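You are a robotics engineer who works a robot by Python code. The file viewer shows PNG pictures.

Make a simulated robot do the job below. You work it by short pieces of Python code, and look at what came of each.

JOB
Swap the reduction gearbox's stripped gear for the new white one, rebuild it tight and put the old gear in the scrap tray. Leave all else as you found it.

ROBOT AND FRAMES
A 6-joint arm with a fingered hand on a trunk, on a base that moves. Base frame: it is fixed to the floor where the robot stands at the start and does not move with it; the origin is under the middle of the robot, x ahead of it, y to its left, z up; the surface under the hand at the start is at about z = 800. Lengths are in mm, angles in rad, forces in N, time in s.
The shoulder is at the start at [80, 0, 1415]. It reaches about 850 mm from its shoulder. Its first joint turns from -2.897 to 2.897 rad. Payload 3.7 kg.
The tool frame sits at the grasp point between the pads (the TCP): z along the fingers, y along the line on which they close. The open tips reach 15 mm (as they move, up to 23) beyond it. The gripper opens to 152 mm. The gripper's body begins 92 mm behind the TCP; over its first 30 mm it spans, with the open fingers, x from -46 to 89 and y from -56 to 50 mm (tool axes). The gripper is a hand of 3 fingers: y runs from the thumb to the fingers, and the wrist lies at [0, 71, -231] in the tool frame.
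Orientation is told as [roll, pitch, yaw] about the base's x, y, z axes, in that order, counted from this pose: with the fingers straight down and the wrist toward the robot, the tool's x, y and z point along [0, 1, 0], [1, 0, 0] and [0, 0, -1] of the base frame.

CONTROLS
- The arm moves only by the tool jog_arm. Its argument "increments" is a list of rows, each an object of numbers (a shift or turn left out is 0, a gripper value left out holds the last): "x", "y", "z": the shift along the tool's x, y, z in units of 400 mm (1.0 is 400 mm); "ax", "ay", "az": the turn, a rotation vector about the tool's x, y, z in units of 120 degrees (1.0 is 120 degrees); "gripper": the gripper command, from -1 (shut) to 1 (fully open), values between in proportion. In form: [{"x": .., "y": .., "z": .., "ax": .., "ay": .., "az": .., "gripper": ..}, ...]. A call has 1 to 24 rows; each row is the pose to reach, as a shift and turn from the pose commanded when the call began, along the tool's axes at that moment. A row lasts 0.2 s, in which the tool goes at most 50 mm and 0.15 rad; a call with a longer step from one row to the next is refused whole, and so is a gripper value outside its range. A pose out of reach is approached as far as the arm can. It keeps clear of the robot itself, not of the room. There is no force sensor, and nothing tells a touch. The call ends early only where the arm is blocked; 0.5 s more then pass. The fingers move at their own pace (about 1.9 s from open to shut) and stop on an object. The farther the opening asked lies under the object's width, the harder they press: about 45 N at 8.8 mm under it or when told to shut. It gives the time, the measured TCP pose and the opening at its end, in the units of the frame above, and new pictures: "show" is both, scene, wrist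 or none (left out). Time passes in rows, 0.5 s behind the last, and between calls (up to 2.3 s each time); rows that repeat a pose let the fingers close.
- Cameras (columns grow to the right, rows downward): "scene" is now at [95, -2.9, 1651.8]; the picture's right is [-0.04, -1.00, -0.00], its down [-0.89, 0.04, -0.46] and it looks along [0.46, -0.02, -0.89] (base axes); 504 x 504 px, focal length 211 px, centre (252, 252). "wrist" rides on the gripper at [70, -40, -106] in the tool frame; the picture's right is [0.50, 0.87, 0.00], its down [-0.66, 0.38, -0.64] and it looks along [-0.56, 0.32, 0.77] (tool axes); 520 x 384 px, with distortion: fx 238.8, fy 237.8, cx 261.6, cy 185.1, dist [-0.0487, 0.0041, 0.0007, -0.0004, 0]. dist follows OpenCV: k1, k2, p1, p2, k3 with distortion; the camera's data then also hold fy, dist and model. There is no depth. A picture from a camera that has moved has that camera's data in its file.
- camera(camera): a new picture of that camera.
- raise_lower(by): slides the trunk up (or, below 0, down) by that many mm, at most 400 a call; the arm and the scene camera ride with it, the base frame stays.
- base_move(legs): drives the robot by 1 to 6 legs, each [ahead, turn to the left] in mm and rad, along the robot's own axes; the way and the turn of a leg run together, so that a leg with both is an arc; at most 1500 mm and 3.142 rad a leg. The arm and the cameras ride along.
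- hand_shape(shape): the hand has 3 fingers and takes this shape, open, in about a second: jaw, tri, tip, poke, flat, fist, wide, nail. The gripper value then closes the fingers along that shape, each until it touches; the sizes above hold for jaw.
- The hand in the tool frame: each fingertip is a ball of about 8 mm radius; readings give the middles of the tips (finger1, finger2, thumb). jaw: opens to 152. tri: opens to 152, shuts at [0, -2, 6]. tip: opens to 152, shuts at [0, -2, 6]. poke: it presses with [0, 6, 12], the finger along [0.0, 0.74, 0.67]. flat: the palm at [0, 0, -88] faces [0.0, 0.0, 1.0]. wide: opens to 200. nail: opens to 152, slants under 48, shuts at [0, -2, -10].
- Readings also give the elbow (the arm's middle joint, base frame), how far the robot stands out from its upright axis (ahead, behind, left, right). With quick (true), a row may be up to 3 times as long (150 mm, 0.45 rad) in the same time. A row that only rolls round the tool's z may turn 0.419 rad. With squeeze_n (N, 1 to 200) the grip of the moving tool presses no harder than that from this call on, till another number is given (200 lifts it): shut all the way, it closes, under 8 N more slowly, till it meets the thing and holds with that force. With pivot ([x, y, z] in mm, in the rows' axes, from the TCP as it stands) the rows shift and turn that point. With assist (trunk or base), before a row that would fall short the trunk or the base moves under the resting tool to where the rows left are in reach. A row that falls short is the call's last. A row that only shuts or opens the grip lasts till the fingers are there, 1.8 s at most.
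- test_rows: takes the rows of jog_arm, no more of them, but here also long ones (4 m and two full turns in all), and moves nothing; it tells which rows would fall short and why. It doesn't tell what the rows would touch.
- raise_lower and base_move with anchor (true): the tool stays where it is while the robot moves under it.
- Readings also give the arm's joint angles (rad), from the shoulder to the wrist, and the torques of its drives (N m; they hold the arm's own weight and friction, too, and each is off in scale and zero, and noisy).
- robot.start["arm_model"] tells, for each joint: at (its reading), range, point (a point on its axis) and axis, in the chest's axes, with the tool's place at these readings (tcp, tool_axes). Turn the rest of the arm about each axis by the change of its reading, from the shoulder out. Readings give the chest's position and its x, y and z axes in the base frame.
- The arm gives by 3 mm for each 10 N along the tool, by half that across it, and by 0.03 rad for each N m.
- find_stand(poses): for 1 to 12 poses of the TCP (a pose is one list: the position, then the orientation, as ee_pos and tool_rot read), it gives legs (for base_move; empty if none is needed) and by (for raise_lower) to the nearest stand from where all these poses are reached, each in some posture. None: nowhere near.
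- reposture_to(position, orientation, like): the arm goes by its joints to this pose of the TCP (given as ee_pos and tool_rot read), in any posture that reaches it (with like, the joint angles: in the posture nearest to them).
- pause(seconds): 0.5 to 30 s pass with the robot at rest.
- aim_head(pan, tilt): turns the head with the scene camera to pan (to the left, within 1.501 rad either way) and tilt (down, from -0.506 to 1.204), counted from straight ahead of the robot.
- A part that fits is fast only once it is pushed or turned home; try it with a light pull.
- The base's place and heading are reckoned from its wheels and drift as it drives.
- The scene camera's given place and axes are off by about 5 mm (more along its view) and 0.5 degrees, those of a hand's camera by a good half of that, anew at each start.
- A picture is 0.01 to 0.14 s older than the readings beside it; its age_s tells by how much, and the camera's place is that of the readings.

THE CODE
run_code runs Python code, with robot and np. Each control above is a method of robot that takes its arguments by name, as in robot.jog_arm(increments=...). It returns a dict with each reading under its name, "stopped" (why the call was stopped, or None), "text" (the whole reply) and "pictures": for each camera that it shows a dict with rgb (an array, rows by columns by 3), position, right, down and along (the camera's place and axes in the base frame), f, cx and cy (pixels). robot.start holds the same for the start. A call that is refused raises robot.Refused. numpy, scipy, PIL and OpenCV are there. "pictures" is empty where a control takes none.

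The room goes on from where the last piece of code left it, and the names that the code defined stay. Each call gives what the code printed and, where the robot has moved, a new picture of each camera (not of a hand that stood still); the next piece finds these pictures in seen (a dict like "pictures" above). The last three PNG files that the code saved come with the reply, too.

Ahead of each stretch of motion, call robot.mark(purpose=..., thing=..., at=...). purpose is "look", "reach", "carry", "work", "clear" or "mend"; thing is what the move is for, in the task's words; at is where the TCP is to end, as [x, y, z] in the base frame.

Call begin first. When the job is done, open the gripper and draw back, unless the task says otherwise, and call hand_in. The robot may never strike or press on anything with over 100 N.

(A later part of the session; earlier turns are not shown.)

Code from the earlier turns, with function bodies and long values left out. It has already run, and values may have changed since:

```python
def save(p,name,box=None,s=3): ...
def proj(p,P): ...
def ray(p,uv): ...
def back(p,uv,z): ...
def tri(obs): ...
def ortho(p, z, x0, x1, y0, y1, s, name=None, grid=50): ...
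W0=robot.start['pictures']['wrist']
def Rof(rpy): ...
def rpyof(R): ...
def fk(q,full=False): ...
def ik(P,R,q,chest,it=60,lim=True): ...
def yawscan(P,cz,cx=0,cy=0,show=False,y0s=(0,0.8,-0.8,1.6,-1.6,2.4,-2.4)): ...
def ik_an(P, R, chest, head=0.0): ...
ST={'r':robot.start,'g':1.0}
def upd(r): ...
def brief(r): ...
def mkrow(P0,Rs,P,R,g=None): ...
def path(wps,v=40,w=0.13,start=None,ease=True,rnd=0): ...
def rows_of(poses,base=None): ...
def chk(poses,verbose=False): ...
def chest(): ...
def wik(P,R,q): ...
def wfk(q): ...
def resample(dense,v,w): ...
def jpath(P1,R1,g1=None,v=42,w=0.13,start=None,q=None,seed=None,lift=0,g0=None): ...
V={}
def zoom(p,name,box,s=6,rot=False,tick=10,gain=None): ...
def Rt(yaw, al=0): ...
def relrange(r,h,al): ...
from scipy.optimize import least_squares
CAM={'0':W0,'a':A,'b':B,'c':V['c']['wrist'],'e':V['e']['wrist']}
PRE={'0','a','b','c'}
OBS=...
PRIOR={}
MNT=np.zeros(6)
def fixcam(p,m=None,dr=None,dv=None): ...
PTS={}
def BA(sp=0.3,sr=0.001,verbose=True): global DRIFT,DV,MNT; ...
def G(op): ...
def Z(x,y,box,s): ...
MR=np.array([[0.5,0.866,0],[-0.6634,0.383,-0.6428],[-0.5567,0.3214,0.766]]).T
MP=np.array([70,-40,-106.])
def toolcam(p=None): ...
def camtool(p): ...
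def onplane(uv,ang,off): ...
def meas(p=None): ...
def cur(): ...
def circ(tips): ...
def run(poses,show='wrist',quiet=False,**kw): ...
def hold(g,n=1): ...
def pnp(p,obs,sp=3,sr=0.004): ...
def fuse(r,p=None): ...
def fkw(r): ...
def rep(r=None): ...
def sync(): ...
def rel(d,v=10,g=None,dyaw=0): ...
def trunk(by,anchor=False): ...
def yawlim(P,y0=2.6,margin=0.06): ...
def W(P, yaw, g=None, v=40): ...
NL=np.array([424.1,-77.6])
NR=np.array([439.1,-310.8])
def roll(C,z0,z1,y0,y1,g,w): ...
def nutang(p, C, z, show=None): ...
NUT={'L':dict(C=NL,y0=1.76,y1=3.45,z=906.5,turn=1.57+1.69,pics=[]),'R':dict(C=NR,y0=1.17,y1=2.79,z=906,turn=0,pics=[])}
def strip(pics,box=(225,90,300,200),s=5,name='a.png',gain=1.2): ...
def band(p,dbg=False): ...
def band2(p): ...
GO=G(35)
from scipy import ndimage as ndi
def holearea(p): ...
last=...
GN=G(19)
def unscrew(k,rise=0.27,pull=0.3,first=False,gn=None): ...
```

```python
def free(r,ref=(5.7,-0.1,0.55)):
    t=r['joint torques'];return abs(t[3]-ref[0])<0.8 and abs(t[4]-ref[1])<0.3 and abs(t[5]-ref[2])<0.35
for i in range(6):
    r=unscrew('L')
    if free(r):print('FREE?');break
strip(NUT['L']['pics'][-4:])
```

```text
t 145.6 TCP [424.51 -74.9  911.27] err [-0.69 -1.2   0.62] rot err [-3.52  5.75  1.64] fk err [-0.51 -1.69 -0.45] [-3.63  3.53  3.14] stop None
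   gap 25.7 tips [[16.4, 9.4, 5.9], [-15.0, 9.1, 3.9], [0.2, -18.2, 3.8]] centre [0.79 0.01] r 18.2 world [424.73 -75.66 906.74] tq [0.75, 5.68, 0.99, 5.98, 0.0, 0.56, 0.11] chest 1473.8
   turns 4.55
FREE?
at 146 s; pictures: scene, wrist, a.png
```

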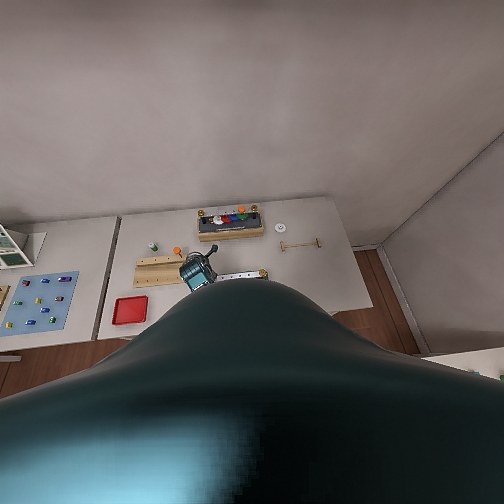

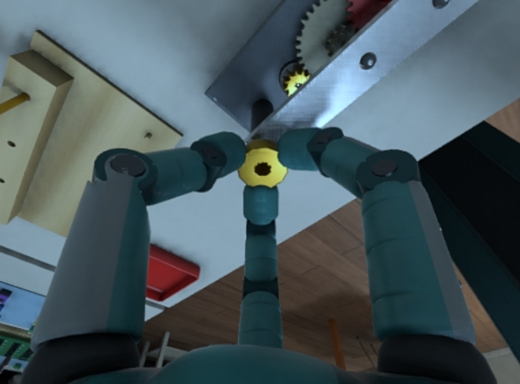

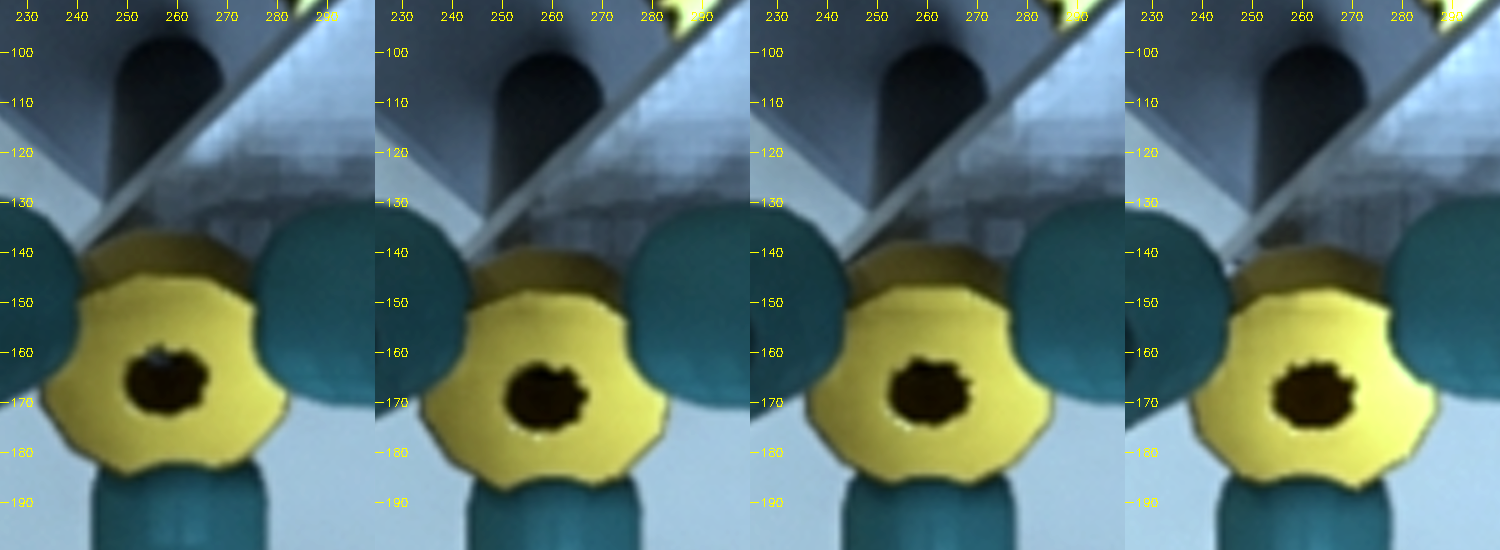

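```python
NUT['L']['off']=(ST['cmd'],ST['pic'])
robot.mark(purpose='carry',thing='left brass nut',at=list(ST['cmd'][0]+[0,0,25]))
r=run(rel([0,0,3],1.5));V['w0']=ST['pic']
if free(r):
    r=run(rel([0,0,22],8));V['w1']=ST['pic']
    zoom(ST['pic'],'a.png',(200,60,330,200),7,gain=1.3)
```

```text
t 146.5 TCP [424.7  -75.01 912.8 ] err [-0.5  -1.31 -0.85] rot err [-3.26  6.91 -1.68] fk err [-0.35 -2.23 -0.39] [-2.38  4.08 -0.75] stop None
   gap 25.6 tips [[16.4, 9.4, 5.9], [-15.0, 9.1, 3.9], [0.4, -18.1, 5.5]] centre [0.79 0.08] r 18.2 world [424.84 -75.79 907.7 ] tq [0.58, 6.01, 0.9, 5.35, -0.15, 0.61, 0.08] chest 1473.7
t 147.6 TCP [424.27 -74.65 935.38] err [-0.93 -0.95 -0.27] rot err [-0.22  6.2  -2.08] fk err [-0.58 -2.17 -0.69] [-1.42  4.62 -1.99] stop None
   gap 25.6 tips [[16.4, 9.4, 5.9], [-15.0, 9.1, 3.9], [0.4, -18.1, 5.5]] centre [0.79 0.08] r 18.2 world [424.42 -75.42 930.28] tq [0.22, 6.11, 1.19, 5.6, -0.05, 0.52, 0.09] chest 1473.7
at 148 s; pictures: scene, wrist, a.png
```

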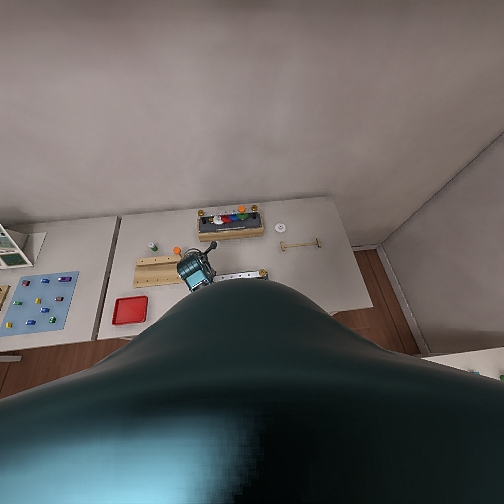

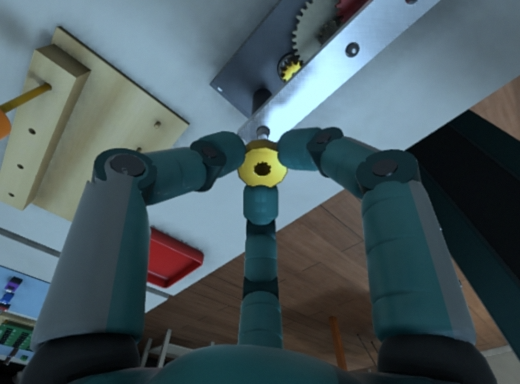

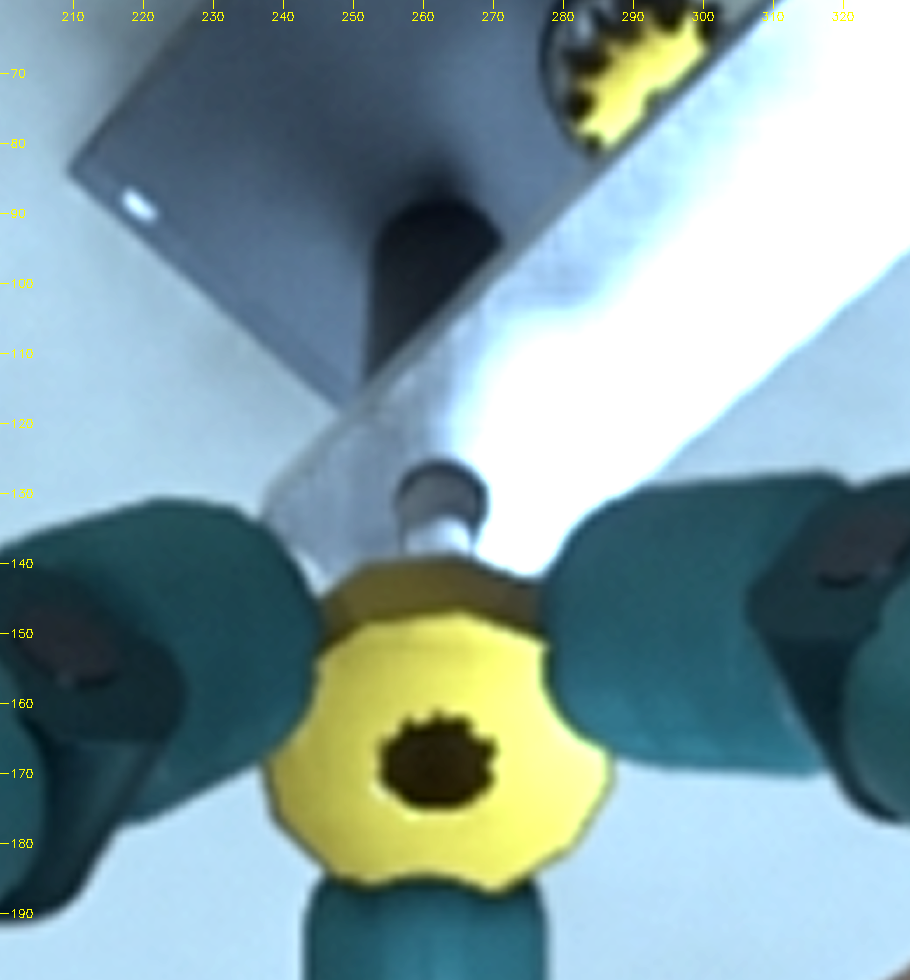

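```python
PL=np.array([372.,22.])
robot.mark(purpose='carry',thing='left brass nut, to the table',at=[*PL,815])
ps=path([W([400,-15,932],3.45),W([378,15,890],3.45),W([*PL,850],3.45),W([*PL,825],3.45,None,13),W([*PL,817],3.45,None,4)])
print(chk(ps))
r=run(ps);V['x0']=ST['pic']
zoom(ST['pic'],'a.png',(200,90,330,210),7,gain=1.3);
```

```text
([], np.float64(0.12), array([-0.91,  0.12,  0.  ,  1.23, -0.52, -0.81, -2.28]))
t 150.1 TCP [370.55  22.52 816.71] err [-2.05 -2.28 -0.29] rot err [-2.69  7.51 -1.24] fk err [-1.73 -1.51 -0.42] [-1.04  6.07 -1.55] stop None
   gap 25.4 tips [[16.4, 9.4, 5.9], [-15.0, 9.1, 3.9], [0.4, -18.1, 5.5]] centre [0.79 0.08] r 18.2 world [370.69  21.75 811.61] tq [0.77, 7.99, 0.88, 5.15, -0.28, 0.49, 0.03] chest 1473.8
at 150 s; pictures: scene, wrist, a.png
```

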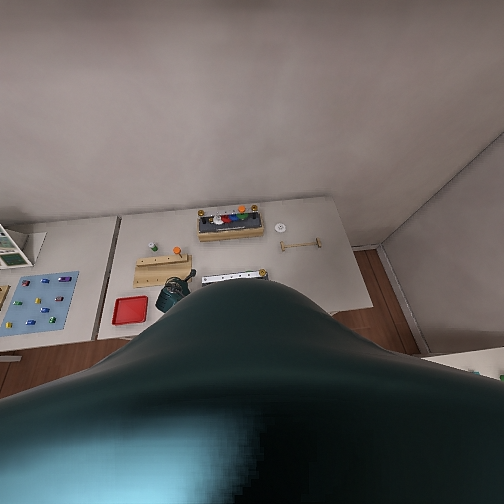

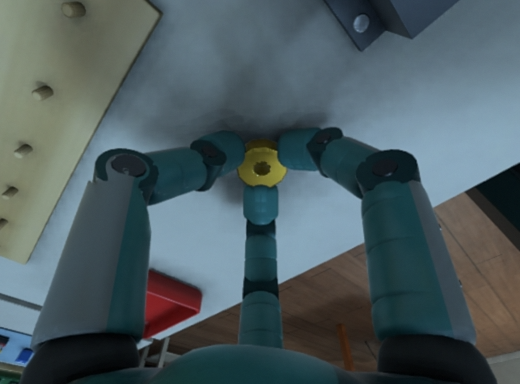

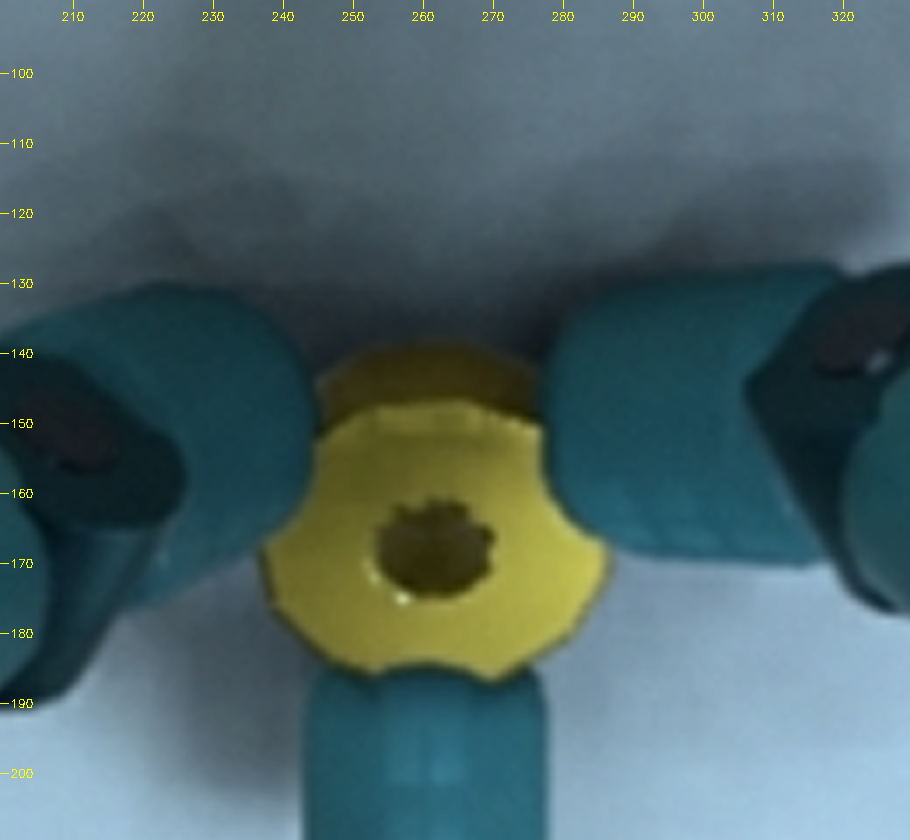

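```python
r=run(rel([0,0,-3],1.5));V['x1']=ST['pic']
strip([V['x0'],V['x1']],(200,90,330,210),5)
```

```text
t 151.0 TCP [372.22  22.29 815.58] err [-0.38 -2.51  1.58] rot err [-0.66  5.69 -1.96] fk err [-0.31 -2.45  0.19] [-1.85  4.22 -0.93] stop None
   gap 25.2 tips [[16.4, 9.4, 5.9], [-14.6, 9.9, 4.4], [0.4, -18.1, 5.5]] centre [0.75 0.1 ] r 18.2 world [372.34  21.56 810.32] tq [0.96, 5.73, 0.95, 4.43, -0.33, 0.04, -0.03] chest 1473.8
at 151 s; pictures: scene, wrist, a.png
```

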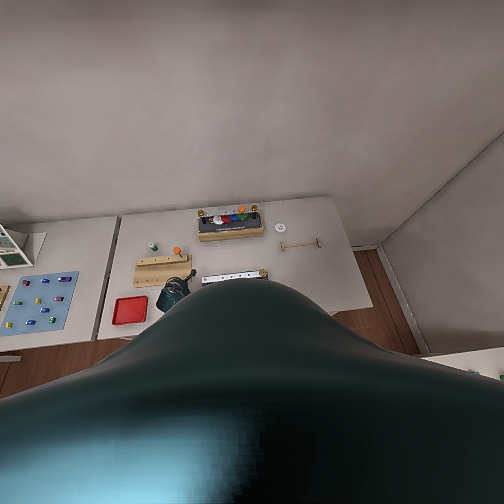

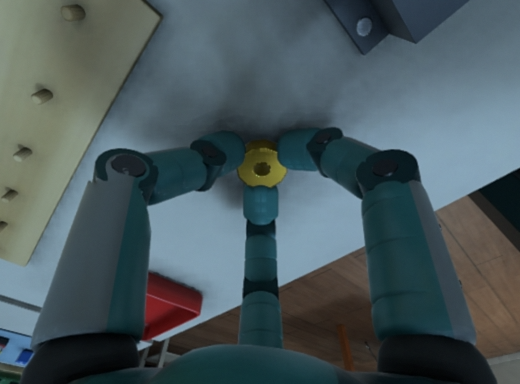

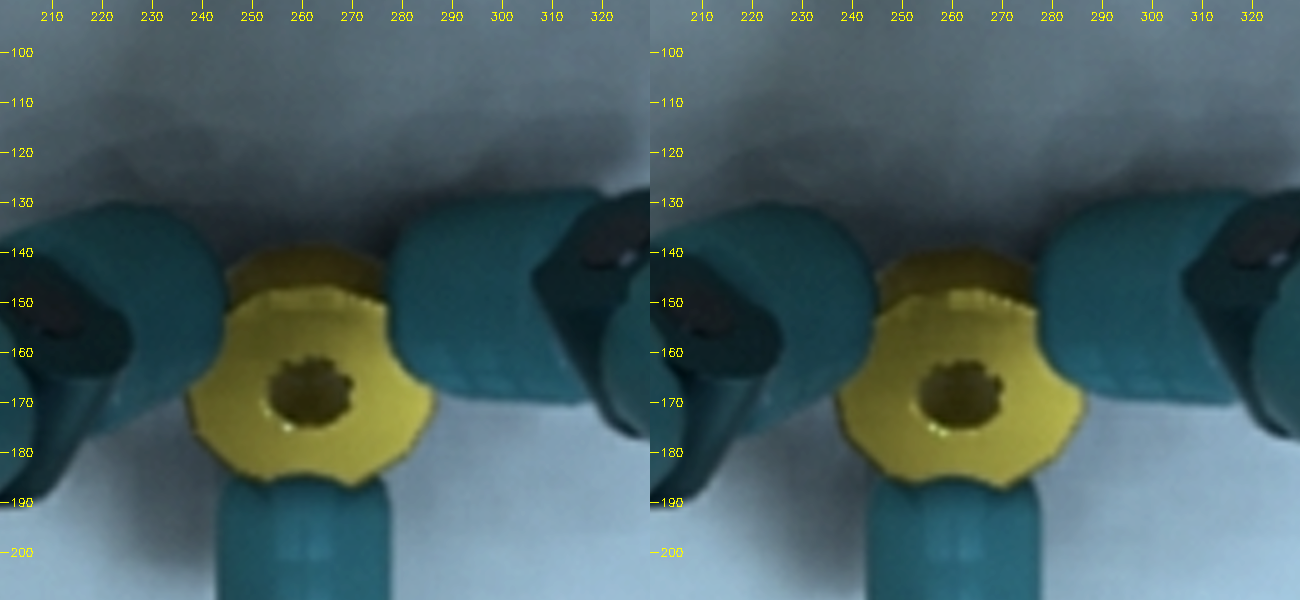

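```python
robot.mark(purpose='clear',thing='left brass nut',at=[*PL,850])
P,R=ST['cmd'];PARK={'nutL':(P.copy(),R.copy())}
r=run([(P+[0,0,1.5],R,None if 0 else ST['g']),(P+[0,0,1.5],R,G(40))]);V['x2']=ST['pic']
robot.mark(purpose='reach',thing='right brass nut',at=[*NR,906])
ps=path([W([*PL,850],3.45,None,20),W([378,5,905],3.3),W([398,-50,938],3.0),W([430,-230,940],1.9),W([*NR,932],1.36,G(40))])
print(chk(ps))
r=run(ps);V['y']=ST['pic']
zoom(V['x2'],'a.png',(200,90,330,210),5,gain=1.3)
zoom(ST['pic'],'b.png',(170,60,400,280),5,gain=1.3);
```

```text
t 152.7 TCP [372.2   22.42 815.85] err [-0.4  -2.38  0.35] rot err [-3.58  6.46 -1.88] fk err [-1.42 -2.65 -0.85] [-3.27  5.74 -0.28] stop None
   gap 40.3 tips [[23.5, 14.4, 5.6], [-23.8, 14.1, 6.8], [0.1, -28.2, 6.0]] centre [-0.06 -0.39] r 27.8 world [372.53  22.58 809.71] tq [0.41, 7.39, 1.03, 4.96, -0.14, 0.28, 0.02] chest 1473.8
([], np.float64(0.13), array([-0.04,  0.15,  0.  ,  1.64, -0.71, -1.89, -1.52]))
t 157.5 TCP [ 438.52 -310.17  931.8 ] err [-1.18 -2.17 -0.2 ] rot err [-5.06  3.59 -2.08] fk err [-1.6  -2.75 -0.83] [-6.19  5.38 -1.54] stop None
   gap 40.3 tips [[25.5, 14.1, 5.1], [-23.8, 14.1, 6.8], [0.1, -28.2, 6.0]] centre [0.85 0.13] r 28.3 world [ 437.71 -309.89  925.84] tq [0.01, 6.88, 1.26, 4.6, -0.55, 0.05, 0.12] chest 1473.7
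at 158 s; pictures: scene, wrist, a.png, b.png
```

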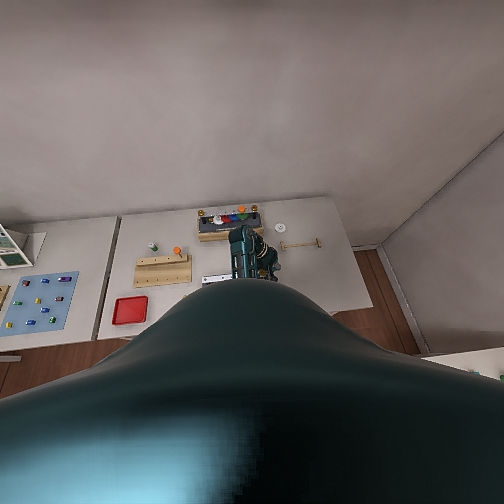

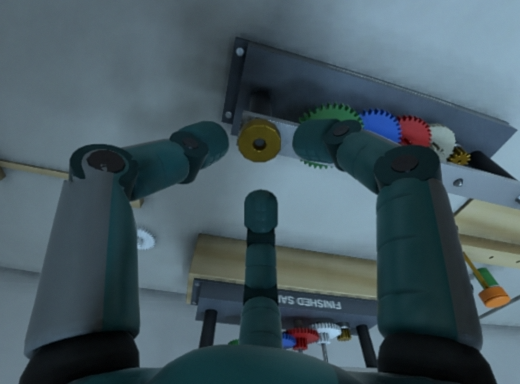

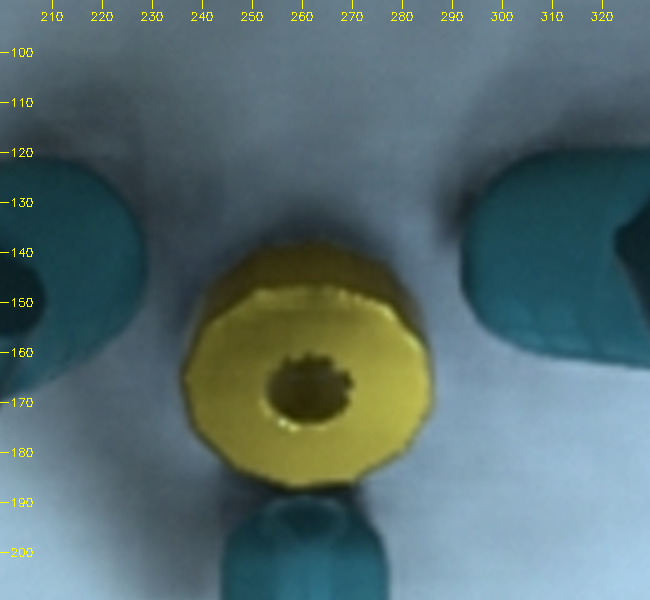

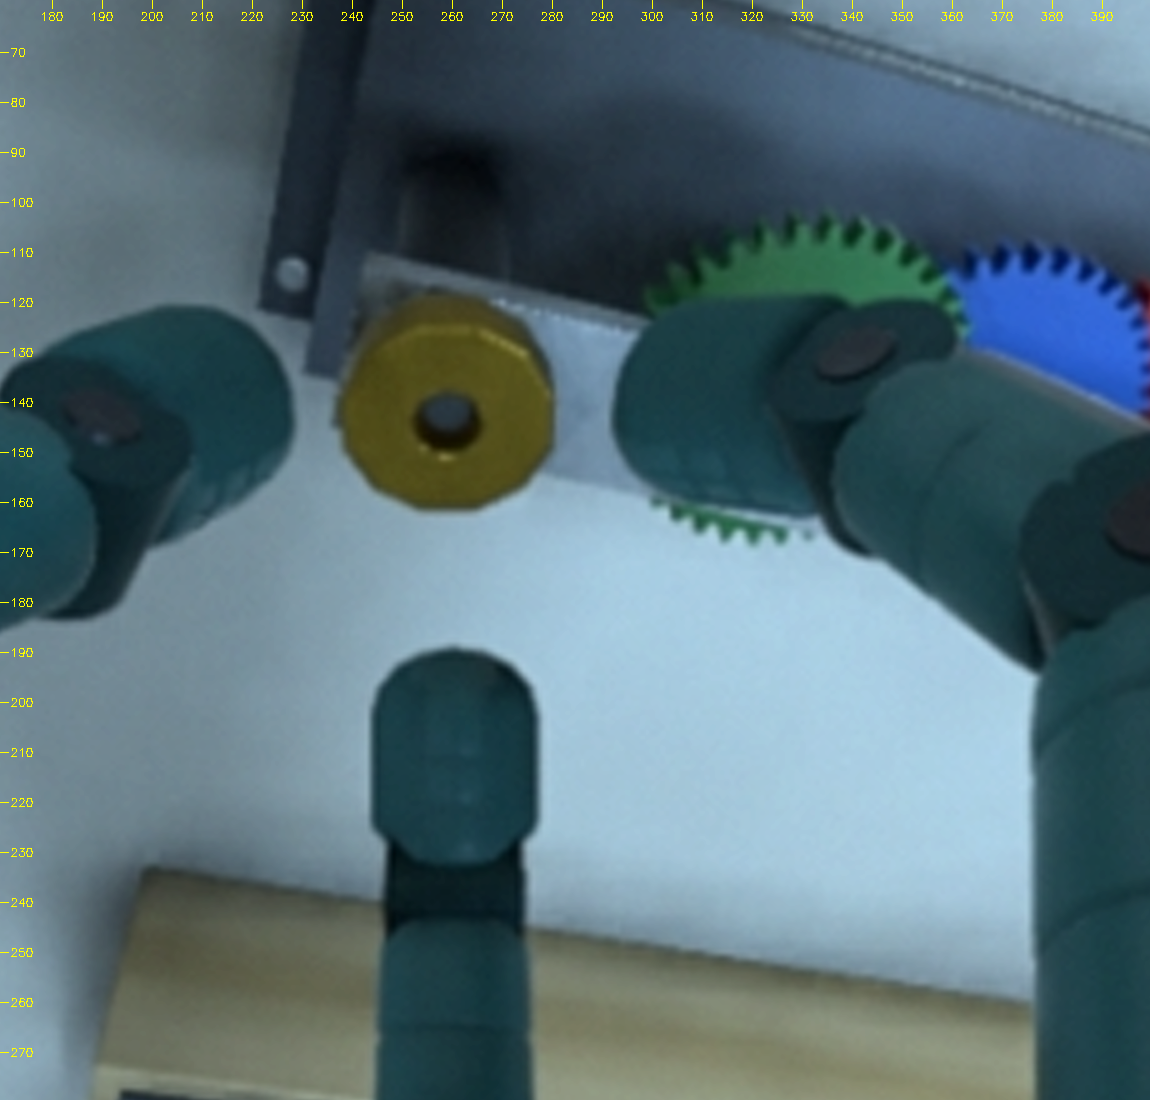

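```python
def BA(sp=0.6,sr=0.0015,show=()):
    global MNT,DRIFT,DV
    ks=list(OBS);names=sorted({n for k in ks for n in OBS[k] if sum(n in OBS[j] for j in ks)>=2 or n in PRIOR})
    X0=[PTS[n] if n in PTS else (PRIOR[n][0] if n in PRIOR else tri([(CAM[k],OBS[k][n]) for k in ks if n in OBS[k]])[0]) for n in names]
    x0=np.r_[MNT,DRIFT,np.ravel([DV.get(k,np.zeros(6)) for k in ks]),np.ravel(X0)];idx={n:i for i,n in enumerate(names)}
    tq=dict(W0);tq.update(position=MP,right=MR[:,0],down=MR[:,1],along=MR[:,2])
    def f(x,det=False):
        m=x[:6];dr=x[6:9];dv=x[9:9+6*len(ks)].reshape(-1,6);X=x[9+6*len(ks):].reshape(-1,3)
        res=[m[:3]/2.5,m[3:]/0.005,dr/[10,10,0.02],(dv/([sp]*3+[sr]*3)).ravel()];d={}
        res.append((proj(fixcam(tq,m),[[-26,15,6],[-49,28.3,-52]])[:,0]-[260.6,260.3])/0.4)
        for i,k in enumerate(ks):
            c=fixcam(CAM[k],m,dr if k in PRE else None,dv[i]);ns=[n for n in OBS[k] if n in idx]
            if not ns: continue
            e=proj(c,X[[idx[n] for n in ns]])-np.array([OBS[k][n] for n in ns]);res.append(e.ravel()/0.4);d[k]=dict(zip(ns,e))
        for n,(p,s) in PRIOR.items():
            if n in idx: res.append((X[idx[n]]-p)/s)
        return d if det else np.concatenate(res)
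    s=least_squares(f,x0,loss='soft_l1',f_scale=1.5,x_scale='jac',max_nfev=25)
    x=s.x;MNT=x[:6].copy();DRIFT=x[6:9].copy();DV=dict(zip(ks,x[9:9+6*len(ks)].reshape(-1,6)))
    sd=np.sqrt(np.diag(np.linalg.pinv(s.jac.T@s.jac)))
    X=x[9+6*len(ks):].reshape(-1,3);SX=sd[9+6*len(ks):].reshape(-1,3)
    for n in names: PTS[n]=X[idx[n]].copy()
    print('mount',MNT[:3],MNT[3:]*1000,'sd',sd[:3],sd[3:6]*1000,'drift',DRIFT*[1,1,1000],'cost',round(s.cost,1))
    for n in show: print(' ',n,X[idx[n]],SX[idx[n]])
    for k,d in f(x,True).items():
        big={n:np.round(e,1).tolist() for n,e in d.items() if np.abs(e).max()>0.9}
        if big:print('  view',k,big)
b=(170,60);s=5
CAM['y']=V['y'];OBS['y']={n:Z(*p,b,s) for n,p in dict(nutR=(448,417),scB=(291,273),flB=(259,308),bBR=(303,372),brFR=(365,252),plR=(146,867)).items()}
CAM['s']=V['s'];OBS['s']=dict(nutL=(259.2,168.3),peg1=(291.7,196.5))
CAM['w1']=V['w1'];OBS['w1']=dict(bBL=Z(67,171,(200,60),7),holeL=Z(441,500,(200,60),7))
PRIOR['nutL']=(np.array([424.9,-76.3,903.]),np.array([0.4,0.4,10]))
PRIOR['plL']=(np.array([655,-24,800.5]),np.array([50,50,1.]));PRIOR['plR']=(np.array([675,-334,800.5]),np.array([50,50,1.]))
zoom(V['w1'],'a.png',(310,0,450,100),7,gain=1.2);zoom(V['y'],'b.png',(400,100,520,220),7,gain=1.2)
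BA(show=('nutL','nutR','s1','s2','s3','s4','knob','bBL','bFL','bBR','h1'))
```

```text
mount [0.82 1.71 4.31] [-0.35 -2.59  1.79] sd [0.34 1.05 1.16] [1.65 1.87 1.58] drift [ 4.9  -1.12 -6.14] cost 42.8
  nutL [424.84 -76.7  903.71] [0.27 0.41 1.43]
  nutR [ 439.37 -310.94  901.82] [0.62 0.47 1.88]
  s1 [ 429.25 -147.26  891.18] [0.29 0.51 1.4 ]
  s2 [ 431.4  -183.32  891.16] [0.37 0.8  1.59]
  s3 [ 433.48 -219.35  891.27] [0.4  0.69 1.62]
  s4 [ 435.48 -255.52  891.15] [1.03 1.86 4.82]
  knob [ 435.98 -255.31  903.97] [0.49 0.64 1.72]
  bBL [463.91 -49.1  821.94] [0.52 1.23 1.99]
  bFL [384.11 -59.26 825.76] [0.4  1.62 2.03]
  bBR [ 480.69 -328.19  824.93] [1.39 0.51 3.37]
  h1 [562.34  51.76 831.12] [0.57 0.75 1.77]
  view r {'plL': [0.3, -1.5]}
at 158 s; pictures: a.png, b.png
```

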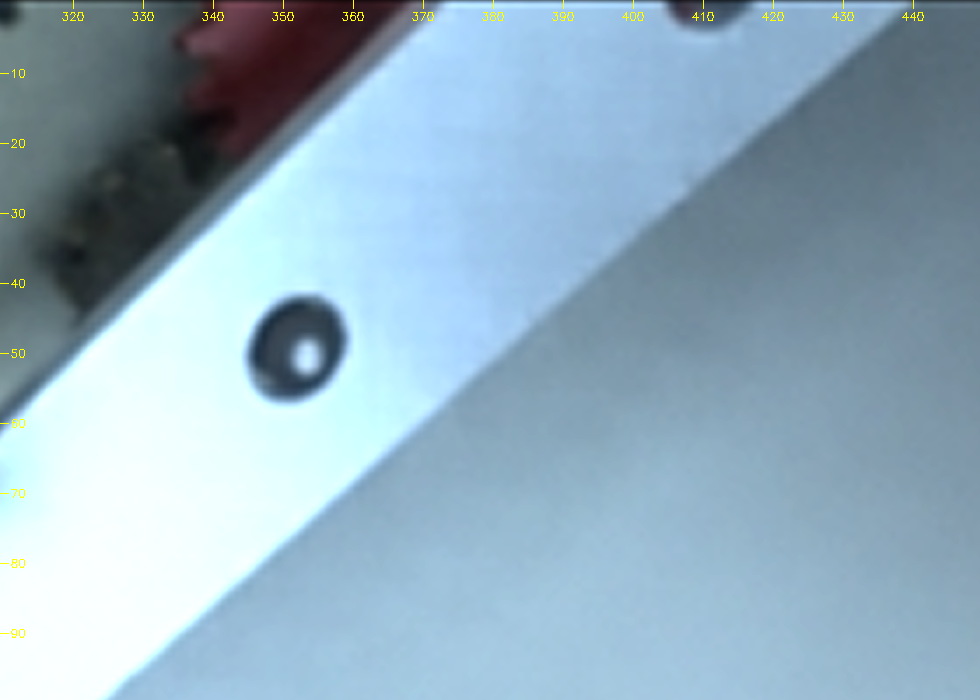

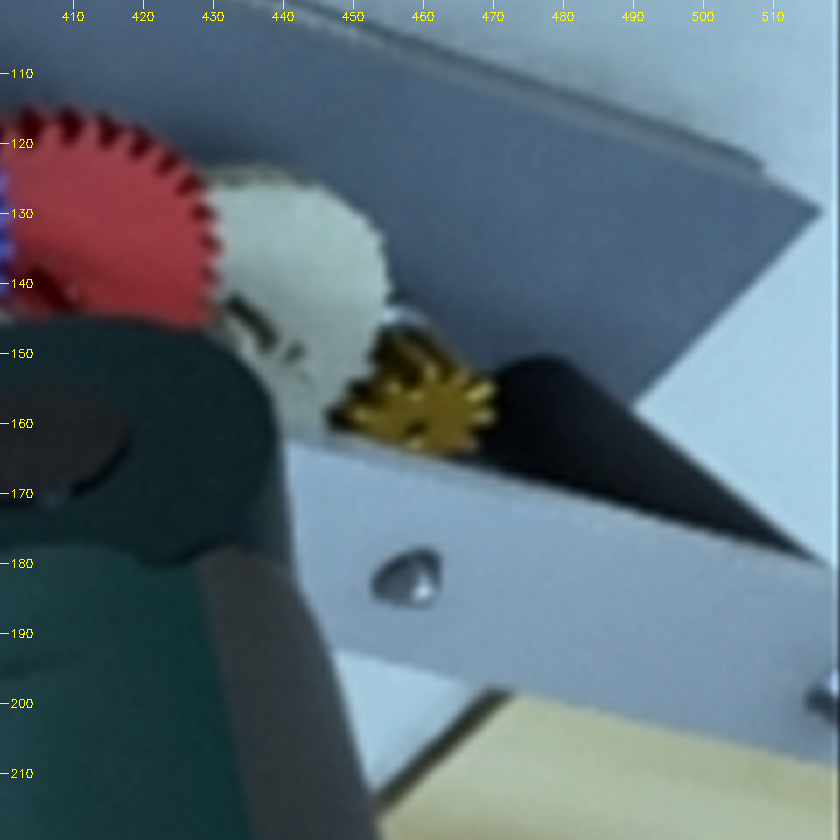

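```python
OBS['w1']['s1']=Z(297,348,(310,0),7);OBS['y']['s1']=Z(405,579,(400,100),7);OBS['y']['bFL']=Z(823,211,(400,100),7)
NR[:]=[439.3,-310.8];BIAS=np.array([-0.8,-2.4,-0.2])
N=NUT['R'];N['z']=905.7
ps=path([W([*NR,915],1.22,GO,9),W([*NR,N['z']],N['y0'],GO,4)]);print(chk(ps))
r=run(ps);V['z']=ST['pic']
robot.mark(purpose='work',thing='right brass nut, unscrewing',at=[*NR,906])
unscrew('R',first=True);unscrew('R');unscrew('R')
strip([V['z']]+N['pics'])
```

```text
([], np.float64(0.08), array([-0.03,  0.18,  0.  ,  1.49, -0.67, -1.91, -1.31]))
t 159.0 TCP [ 438.62 -310.74  907.08] err [-1.48 -2.34  1.18] rot err [-7.9   4.02  1.32] fk err [-1.98 -3.05  0.33] [-7.8   4.37  1.16] stop None
   gap 34.8 tips [[22.0, 12.9, 6.4], [-22.2, 13.5, 5.8], [0.2, -26.6, 6.2]] centre [-0.29 -0.57] r 26.0 world [ 438.66 -311.41  900.95] tq [0.29, 7.77, 0.98, 4.74, -0.49, -0.09, 0.03] chest 1473.8
t 162.0 TCP [ 437.93 -310.65  906.46] err [-2.17 -2.25 -0.01] rot err [-3.79  1.95  2.11] fk err [-2.29 -2.61 -1.28] [-4.32  3.76  4.42] stop None
   gap 26.1 tips [[14.2, 8.9, 3.9], [-16.4, 9.0, 5.6], [0.2, -18.9, 4.8]] centre [-1.13 -0.8 ] r 18.1 world [ 439.07 -309.86  901.69] tq [0.23, 7.58, 1.1, 7.63, 0.03, 1.82, 0.12] chest 1473.7
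   turns 0.26
t 166.9 TCP [ 438.68 -310.99  906.68] err [-1.42 -2.59 -0.06] rot err [-7.67  6.1   1.75] fk err [-1.64 -2.93 -0.78] [-7.78  5.47  1.72] stop None
   gap 25.4 tips [[16.4, 9.0, 4.0], [-16.4, 9.0, 5.6], [0.2, -18.9, 4.8]] centre [-0.   -0.13] r 18.8 world [ 438.78 -311.06  901.88] tq [0.4, 7.08, 0.92, 7.51, 0.2, 1.6, 0.13] chest 1473.7
   turns 0.52
t 172.0 TCP [ 438.92 -311.71  906.45] err [-1.18 -3.31 -0.56] rot err [-7.16  1.66 -4.12] fk err [-1.05 -2.68 -0.76] [-7.69  1.18 -3.46] stop None
   gap 24.2 tips [[16.6, 8.9, 5.1], [-16.4, 9.0, 5.6], [0.2, -18.6, 5.9]] centre [0.07 0.12] r 18.7 world [ 438.79 -311.77  900.91] tq [0.62, 7.51, 1.0, 7.41, 0.22, 1.84, 0.2] chest 1473.7
   turns 0.77
at 172 s; pictures: scene, wrist, a.png
```

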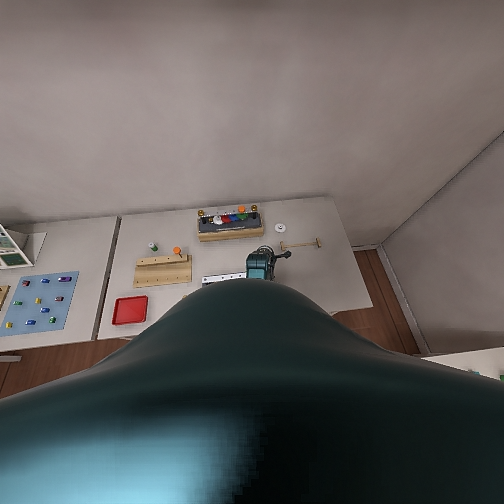

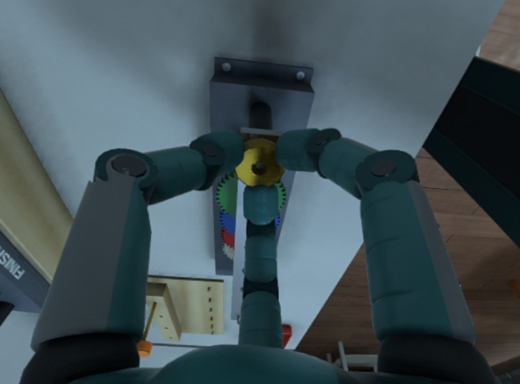

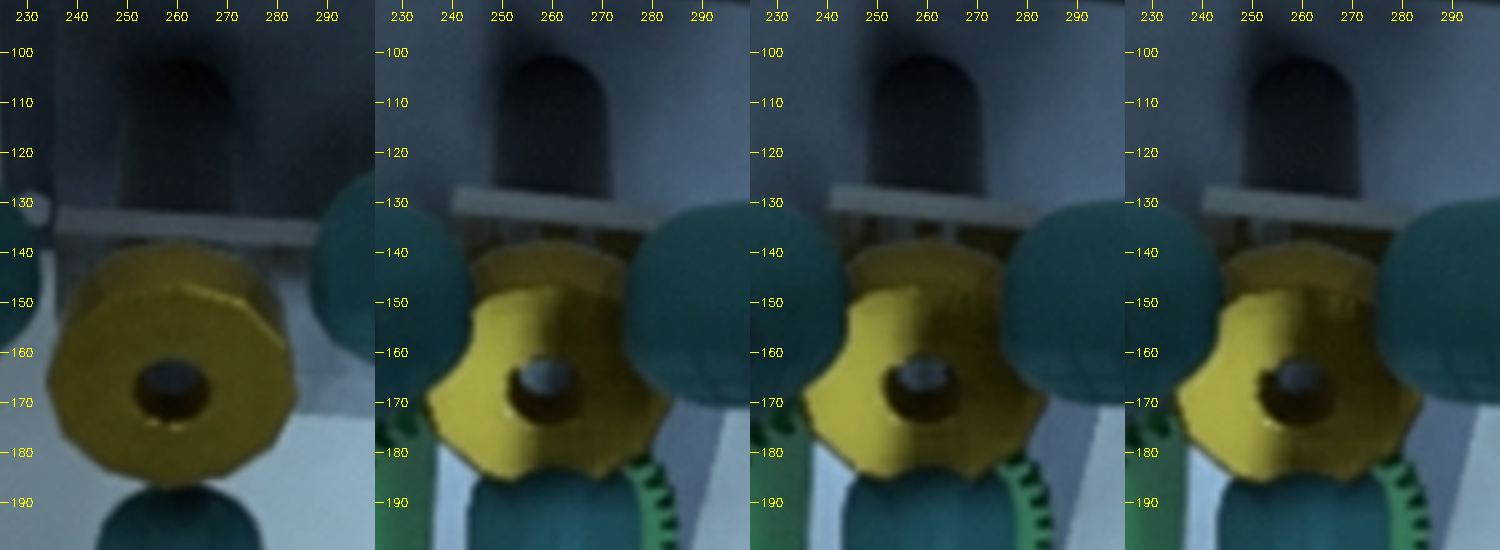

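```python
for p in N['pics']:
    a=p['rgb'].astype(float);print(np.round(a[158:180,256:260,1].mean(1)).astype(int).tolist())
strip(N['pics'],(245,150,275,185),14,gain=2.5)
```

```text
[64, 68, 65, 52, 60, 64, 59, 56, 55, 50, 36, 18, 14, 14, 16, 18, 30, 52, 54, 52, 55, 53]
[57, 60, 54, 44, 45, 49, 47, 46, 44, 35, 19, 14, 14, 14, 15, 22, 41, 54, 51, 50, 52, 50]
[58, 60, 58, 48, 41, 44, 43, 42, 39, 32, 22, 14, 14, 14, 16, 16, 27, 50, 55, 53, 54, 52]
at 172 s; pictures: a.png
```

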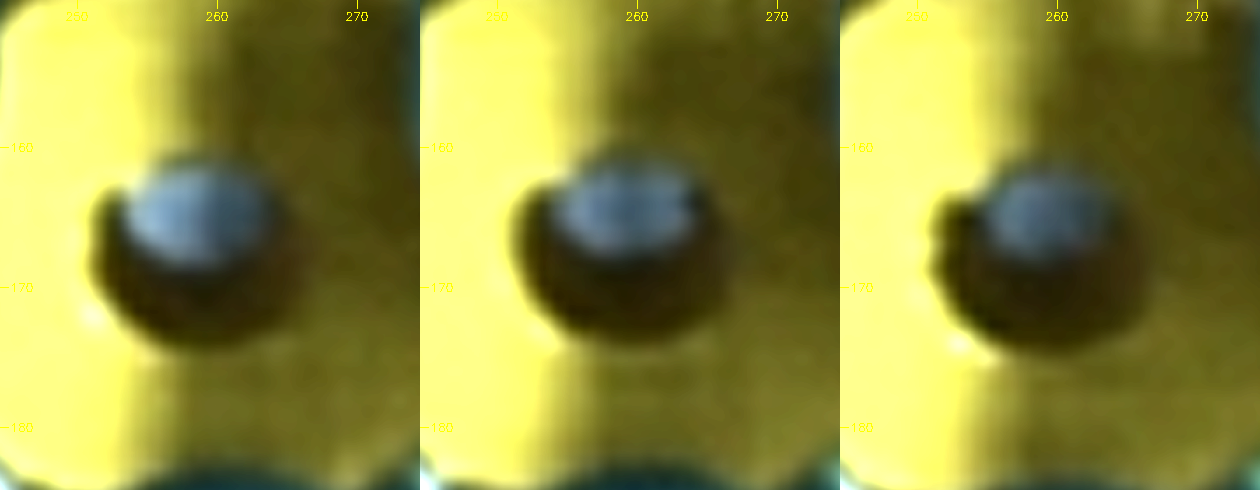

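```python
NR[:]=[439.1,-310.9]
for i in range(7):
    r=unscrew('R',0.25,0.2)
    if N['turn']>3.5*6.28 and free(r):print('FREE?');break
strip(N['pics'][-7::2])
```

```text
t 177.2 TCP [ 438.56 -310.91  907.83] err [-1.34 -2.41  0.67] rot err [-4.33  2.92 -0.17] fk err [-1.38 -2.73 -0.6 ] [-5.33  3.42  1.87] stop None
   gap 25.4 tips [[15.9, 9.1, 3.8], [-16.4, 9.0, 5.6], [0.2, -19.3, 5.7]] centre [-0.22 -0.53] r 18.8 world [ 439.14 -310.89  902.79] tq [0.59, 7.82, 0.8, 6.96, 0.09, 1.45, 0.14] chest 1473.7
   turns 1.03
t 182.4 TCP [ 438.33 -310.51  908.76] err [-1.57 -2.01  1.35] rot err [-6.21  2.25 -1.66] fk err [-1.62 -3.   -0.15] [-6.34  1.25  0.02] stop None
   gap 24.7 tips [[15.2, 9.3, 4.9], [-16.4, 9.0, 5.6], [0.2, -19.3, 5.7]] centre [-0.51 -0.7 ] r 18.6 world [ 439.16 -310.29  903.36] tq [-0.06, 7.1, 1.15, 7.74, -0.03, 1.48, 0.16] chest 1473.7
   turns 1.29
t 187.7 TCP [ 438.28 -310.67  907.84] err [-1.62 -2.17  0.18] rot err [-4.11  2.85  2.88] fk err [-1.72 -3.05 -0.98] [-6.48  1.99  3.63] stop None
   gap 26.4 tips [[14.7, 8.7, 3.6], [-14.9, 8.4, 5.3], [0.2, -19.8, 3.5]] centre [ 0.   -1.76] r 18.0 world [ 439.94 -311.28  903.71] tq [0.52, 8.02, 1.32, 7.98, -0.11, 1.86, 0.05] chest 1473.7
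   turns 1.55
t 192.8 TCP [ 438.77 -310.79  908.65] err [-1.13 -2.29  0.74] rot err [-5.8   4.74 -0.77] fk err [-1.75 -1.96 -0.76] [-6.15  6.89  1.05] stop None
   gap 24.8 tips [[16.2, 9.0, 4.9], [-16.0, 8.9, 4.7], [-0.5, -19.0, 4.9]] centre [ 0.13 -0.39] r 18.6 world [ 439.09 -311.06  903.82] tq [0.34, 7.13, 1.15, 7.19, 0.18, 1.64, 0.12] chest 1473.7
   turns 1.8
t 197.9 TCP [ 439.4  -311.88  908.16] err [-0.5  -3.38  0.  ] rot err [-6.93  1.73  2.71] fk err [-1.07 -3.16 -0.42] [-6.39  1.93  3.  ] stop None
   gap 24.5 tips [[16.2, 9.0, 4.9], [-16.0, 8.9, 4.7], [-0.5, -19.0, 4.9]] centre [ 0.13 -0.39] r 18.6 world [ 439.73 -312.16  903.33] tq [0.75, 7.05, 0.95, 7.44, -0.03, 1.43, 0.09] chest 1473.7
   turns 2.06
t 203.3 TCP [ 438.35 -311.39  908.92] err [-1.55 -2.89  0.51] rot err [-7.98  3.13  2.48] fk err [-2.33 -2.92 -1.06] [-9.02  4.85  2.59] stop None
   gap 25.5 tips [[14.4, 8.9, 4.9], [-15.0, 9.2, 5.4], [-0.5, -19.0, 4.9]] centre [-0.4  -1.12] r 17.9 world [ 439.54 -311.42  903.85] tq [0.11, 7.76, 1.01, 6.75, -0.33, 1.33, -0.02] chest 1473.7
   turns 2.32
t 208.8 TCP [ 437.66 -312.    909.75] err [-2.24 -3.5   1.09] rot err [-0.73 -2.53 -1.73] fk err [-1.11 -3.35 -0.41] [-1.71 -1.97 -1.58] stop None
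   gap 25.3 tips [[16.1, 9.0, 4.8], [-15.2, 9.2, 4.7], [-0.5, -19.0, 4.9]] centre [ 0.39 -0.61] r 18.4 world [ 438.12 -312.57  904.95] tq [-0.08, 5.69, 1.03, 7.08, -0.15, 1.07, 0.13] chest 1473.8
   turns 2.58
at 209 s; pictures: scene, wrist, a.png
```

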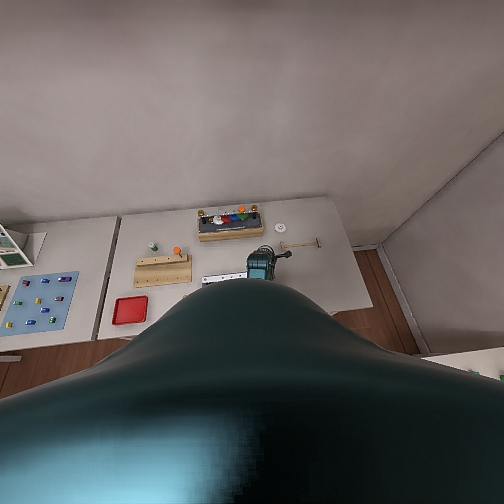

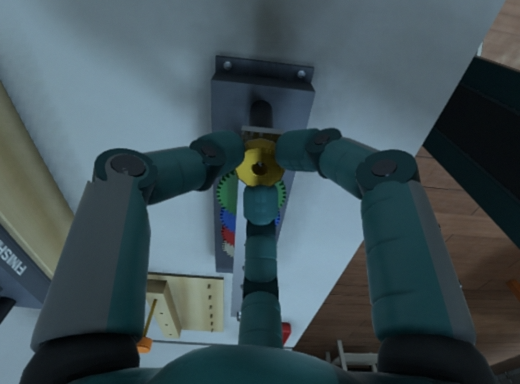

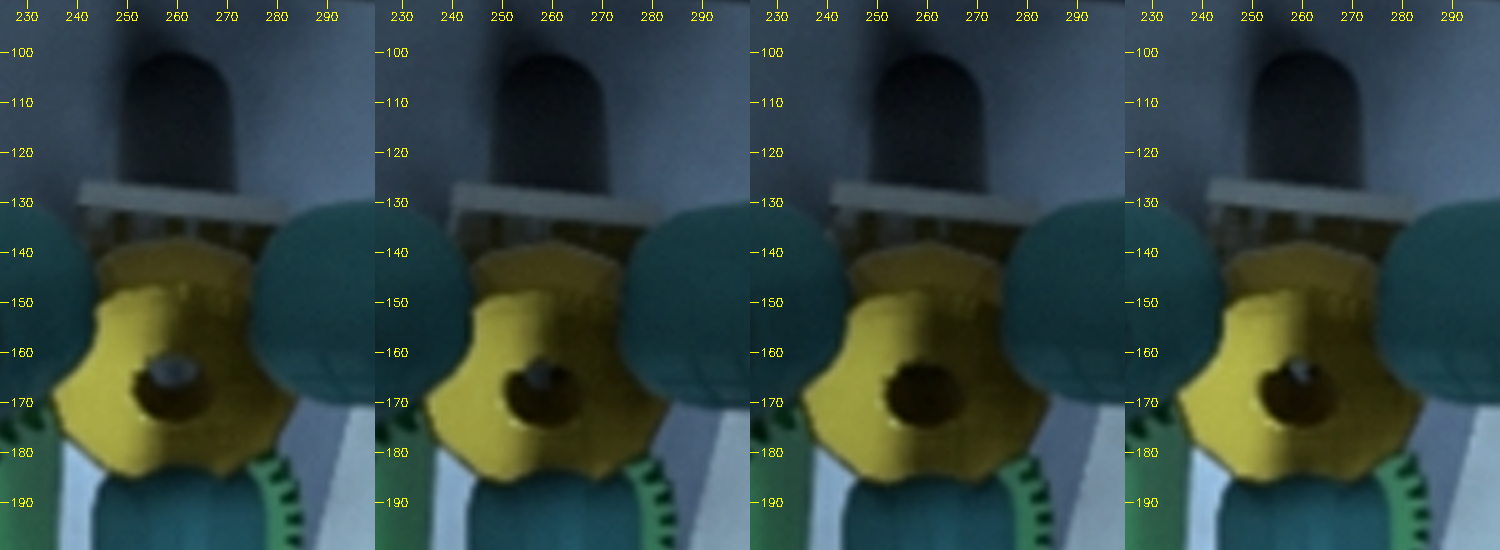

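```python
for i in range(10):
    r=unscrew('R',0.27,0.3)
    if free(r):print('FREE?');break
strip(N['pics'][-4:])
```

```text
t 214.1 TCP [ 437.97 -311.21  908.7 ] err [-1.93 -2.71 -0.33] rot err [-4.65  3.55 -1.96] fk err [-2.56 -3.21 -1.22] [-6.4   4.92 -2.96] stop None
   gap 25.8 tips [[15.1, 7.1, 4.6], [-15.2, 9.2, 4.7], [-0.5, -19.0, 4.9]] centre [-0.7  -1.17] r 17.8 world [ 439.31 -310.97  903.96] tq [-0.24, 8.06, 1.18, 8.61, 0.08, 2.11, 0.13] chest 1473.7
   turns 2.84
t 219.9 TCP [ 439.02 -310.98  909.11] err [-0.88 -2.48 -0.19] rot err [-1.37  5.13 -6.09] fk err [-1.56 -2.55  0.9 ] [-1.28  2.9  -5.63] stop None
   gap 24.2 tips [[15.9, 9.1, 5.1], [-16.2, 8.8, 5.9], [-0.1, -17.7, 5.4]] centre [-0.07  0.46] r 18.2 world [ 438.6  -310.75  903.64] tq [0.4, 5.4, 1.11, 7.27, -0.22, 0.69, -0.03] chest 1474.5
   turns 3.09
t 224.8 TCP [ 437.77 -311.78  909.97] err [-2.13 -3.28  0.4 ] rot err [-4.2   1.34  0.75] fk err [-1.57 -3.12  1.23] [-6.4   0.86  2.21] stop None
   gap 26.9 tips [[15.8, 7.8, 4.0], [-16.4, 9.7, 4.4], [0.0, -18.6, 4.5]] centre [-0.83 -0.18] r 18.4 world [ 438.22 -311.07  905.67] tq [-0.22, 7.23, 0.96, 7.23, 0.63, 1.5, 0.3] chest 1475.1
   turns 3.35
t 229.3 TCP [ 437.82 -312.69  910.78] err [-2.08 -4.19  0.94] rot err [-10.68   0.46   3.85] fk err [-2.36 -3.88  1.03] [-11.28   1.51   2.37] stop None
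   gap 28.2 tips [[13.8, 7.5, 4.2], [-14.6, 9.8, 2.9], [-0.1, -18.8, 4.5]] centre [-1.21 -1.39] r 17.4 world [ 439.55 -312.05  906.91] tq [-0.1, 8.28, 0.93, 8.15, 0.61, 2.2, 0.37] chest 1475.1
   turns 3.61
t 234.4 TCP [ 438.26 -310.64  909.86] err [-1.64 -2.14 -0.25] rot err [-7.51  0.26 -3.56] fk err [-1.55 -2.92  1.64] [-10.31  -2.11  -2.44] stop None
   gap 26.2 tips [[16.1, 9.2, 4.6], [-16.3, 8.8, 3.5], [0.7, -18.0, 5.6]] centre [0.01 0.35] r 18.4 world [ 437.94 -310.55  905.29] tq [-0.19, 6.65, 1.12, 8.05, 0.7, 1.36, 0.34] chest 1474.7
   turns 3.87
t 239.5 TCP [ 437.94 -312.23  912.02] err [-1.96 -3.73  1.64] rot err [-7.12  0.41 -3.9 ] fk err [-2.48 -2.83  1.35] [-9.67  1.77 -3.26] stop None
   gap 23.1 tips [[14.8, 8.8, 5.1], [-17.0, 9.3, 5.5], [0.6, -18.9, 5.9]] centre [-1.25 -0.46] r 18.5 world [ 438.82 -311.24  906.52] tq [0.14, 6.34, 1.29, 7.31, 0.65, 1.28, 0.3] chest 1474.7
   turns 4.13
t 245.1 TCP [ 438.69 -310.98  912.76] err [-1.21 -2.48  2.11] rot err [-3.41  2.48 -4.1 ] fk err [-2.29 -3.04  1.43] [-4.85  3.11 -2.15] stop None
   gap 26.6 tips [[13.4, 8.2, 3.8], [-15.3, 8.5, 3.9], [0.8, -18.7, 4.8]] centre [-1.05 -1.43] r 17.4 world [ 440.4 -310.5  908.6] tq [0.26, 5.92, 1.31, 6.01, 0.0, 0.86, 0.19] chest 1474.2
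   turns 4.38
FREE?
at 245 s; pictures: scene, wrist, a.png
```

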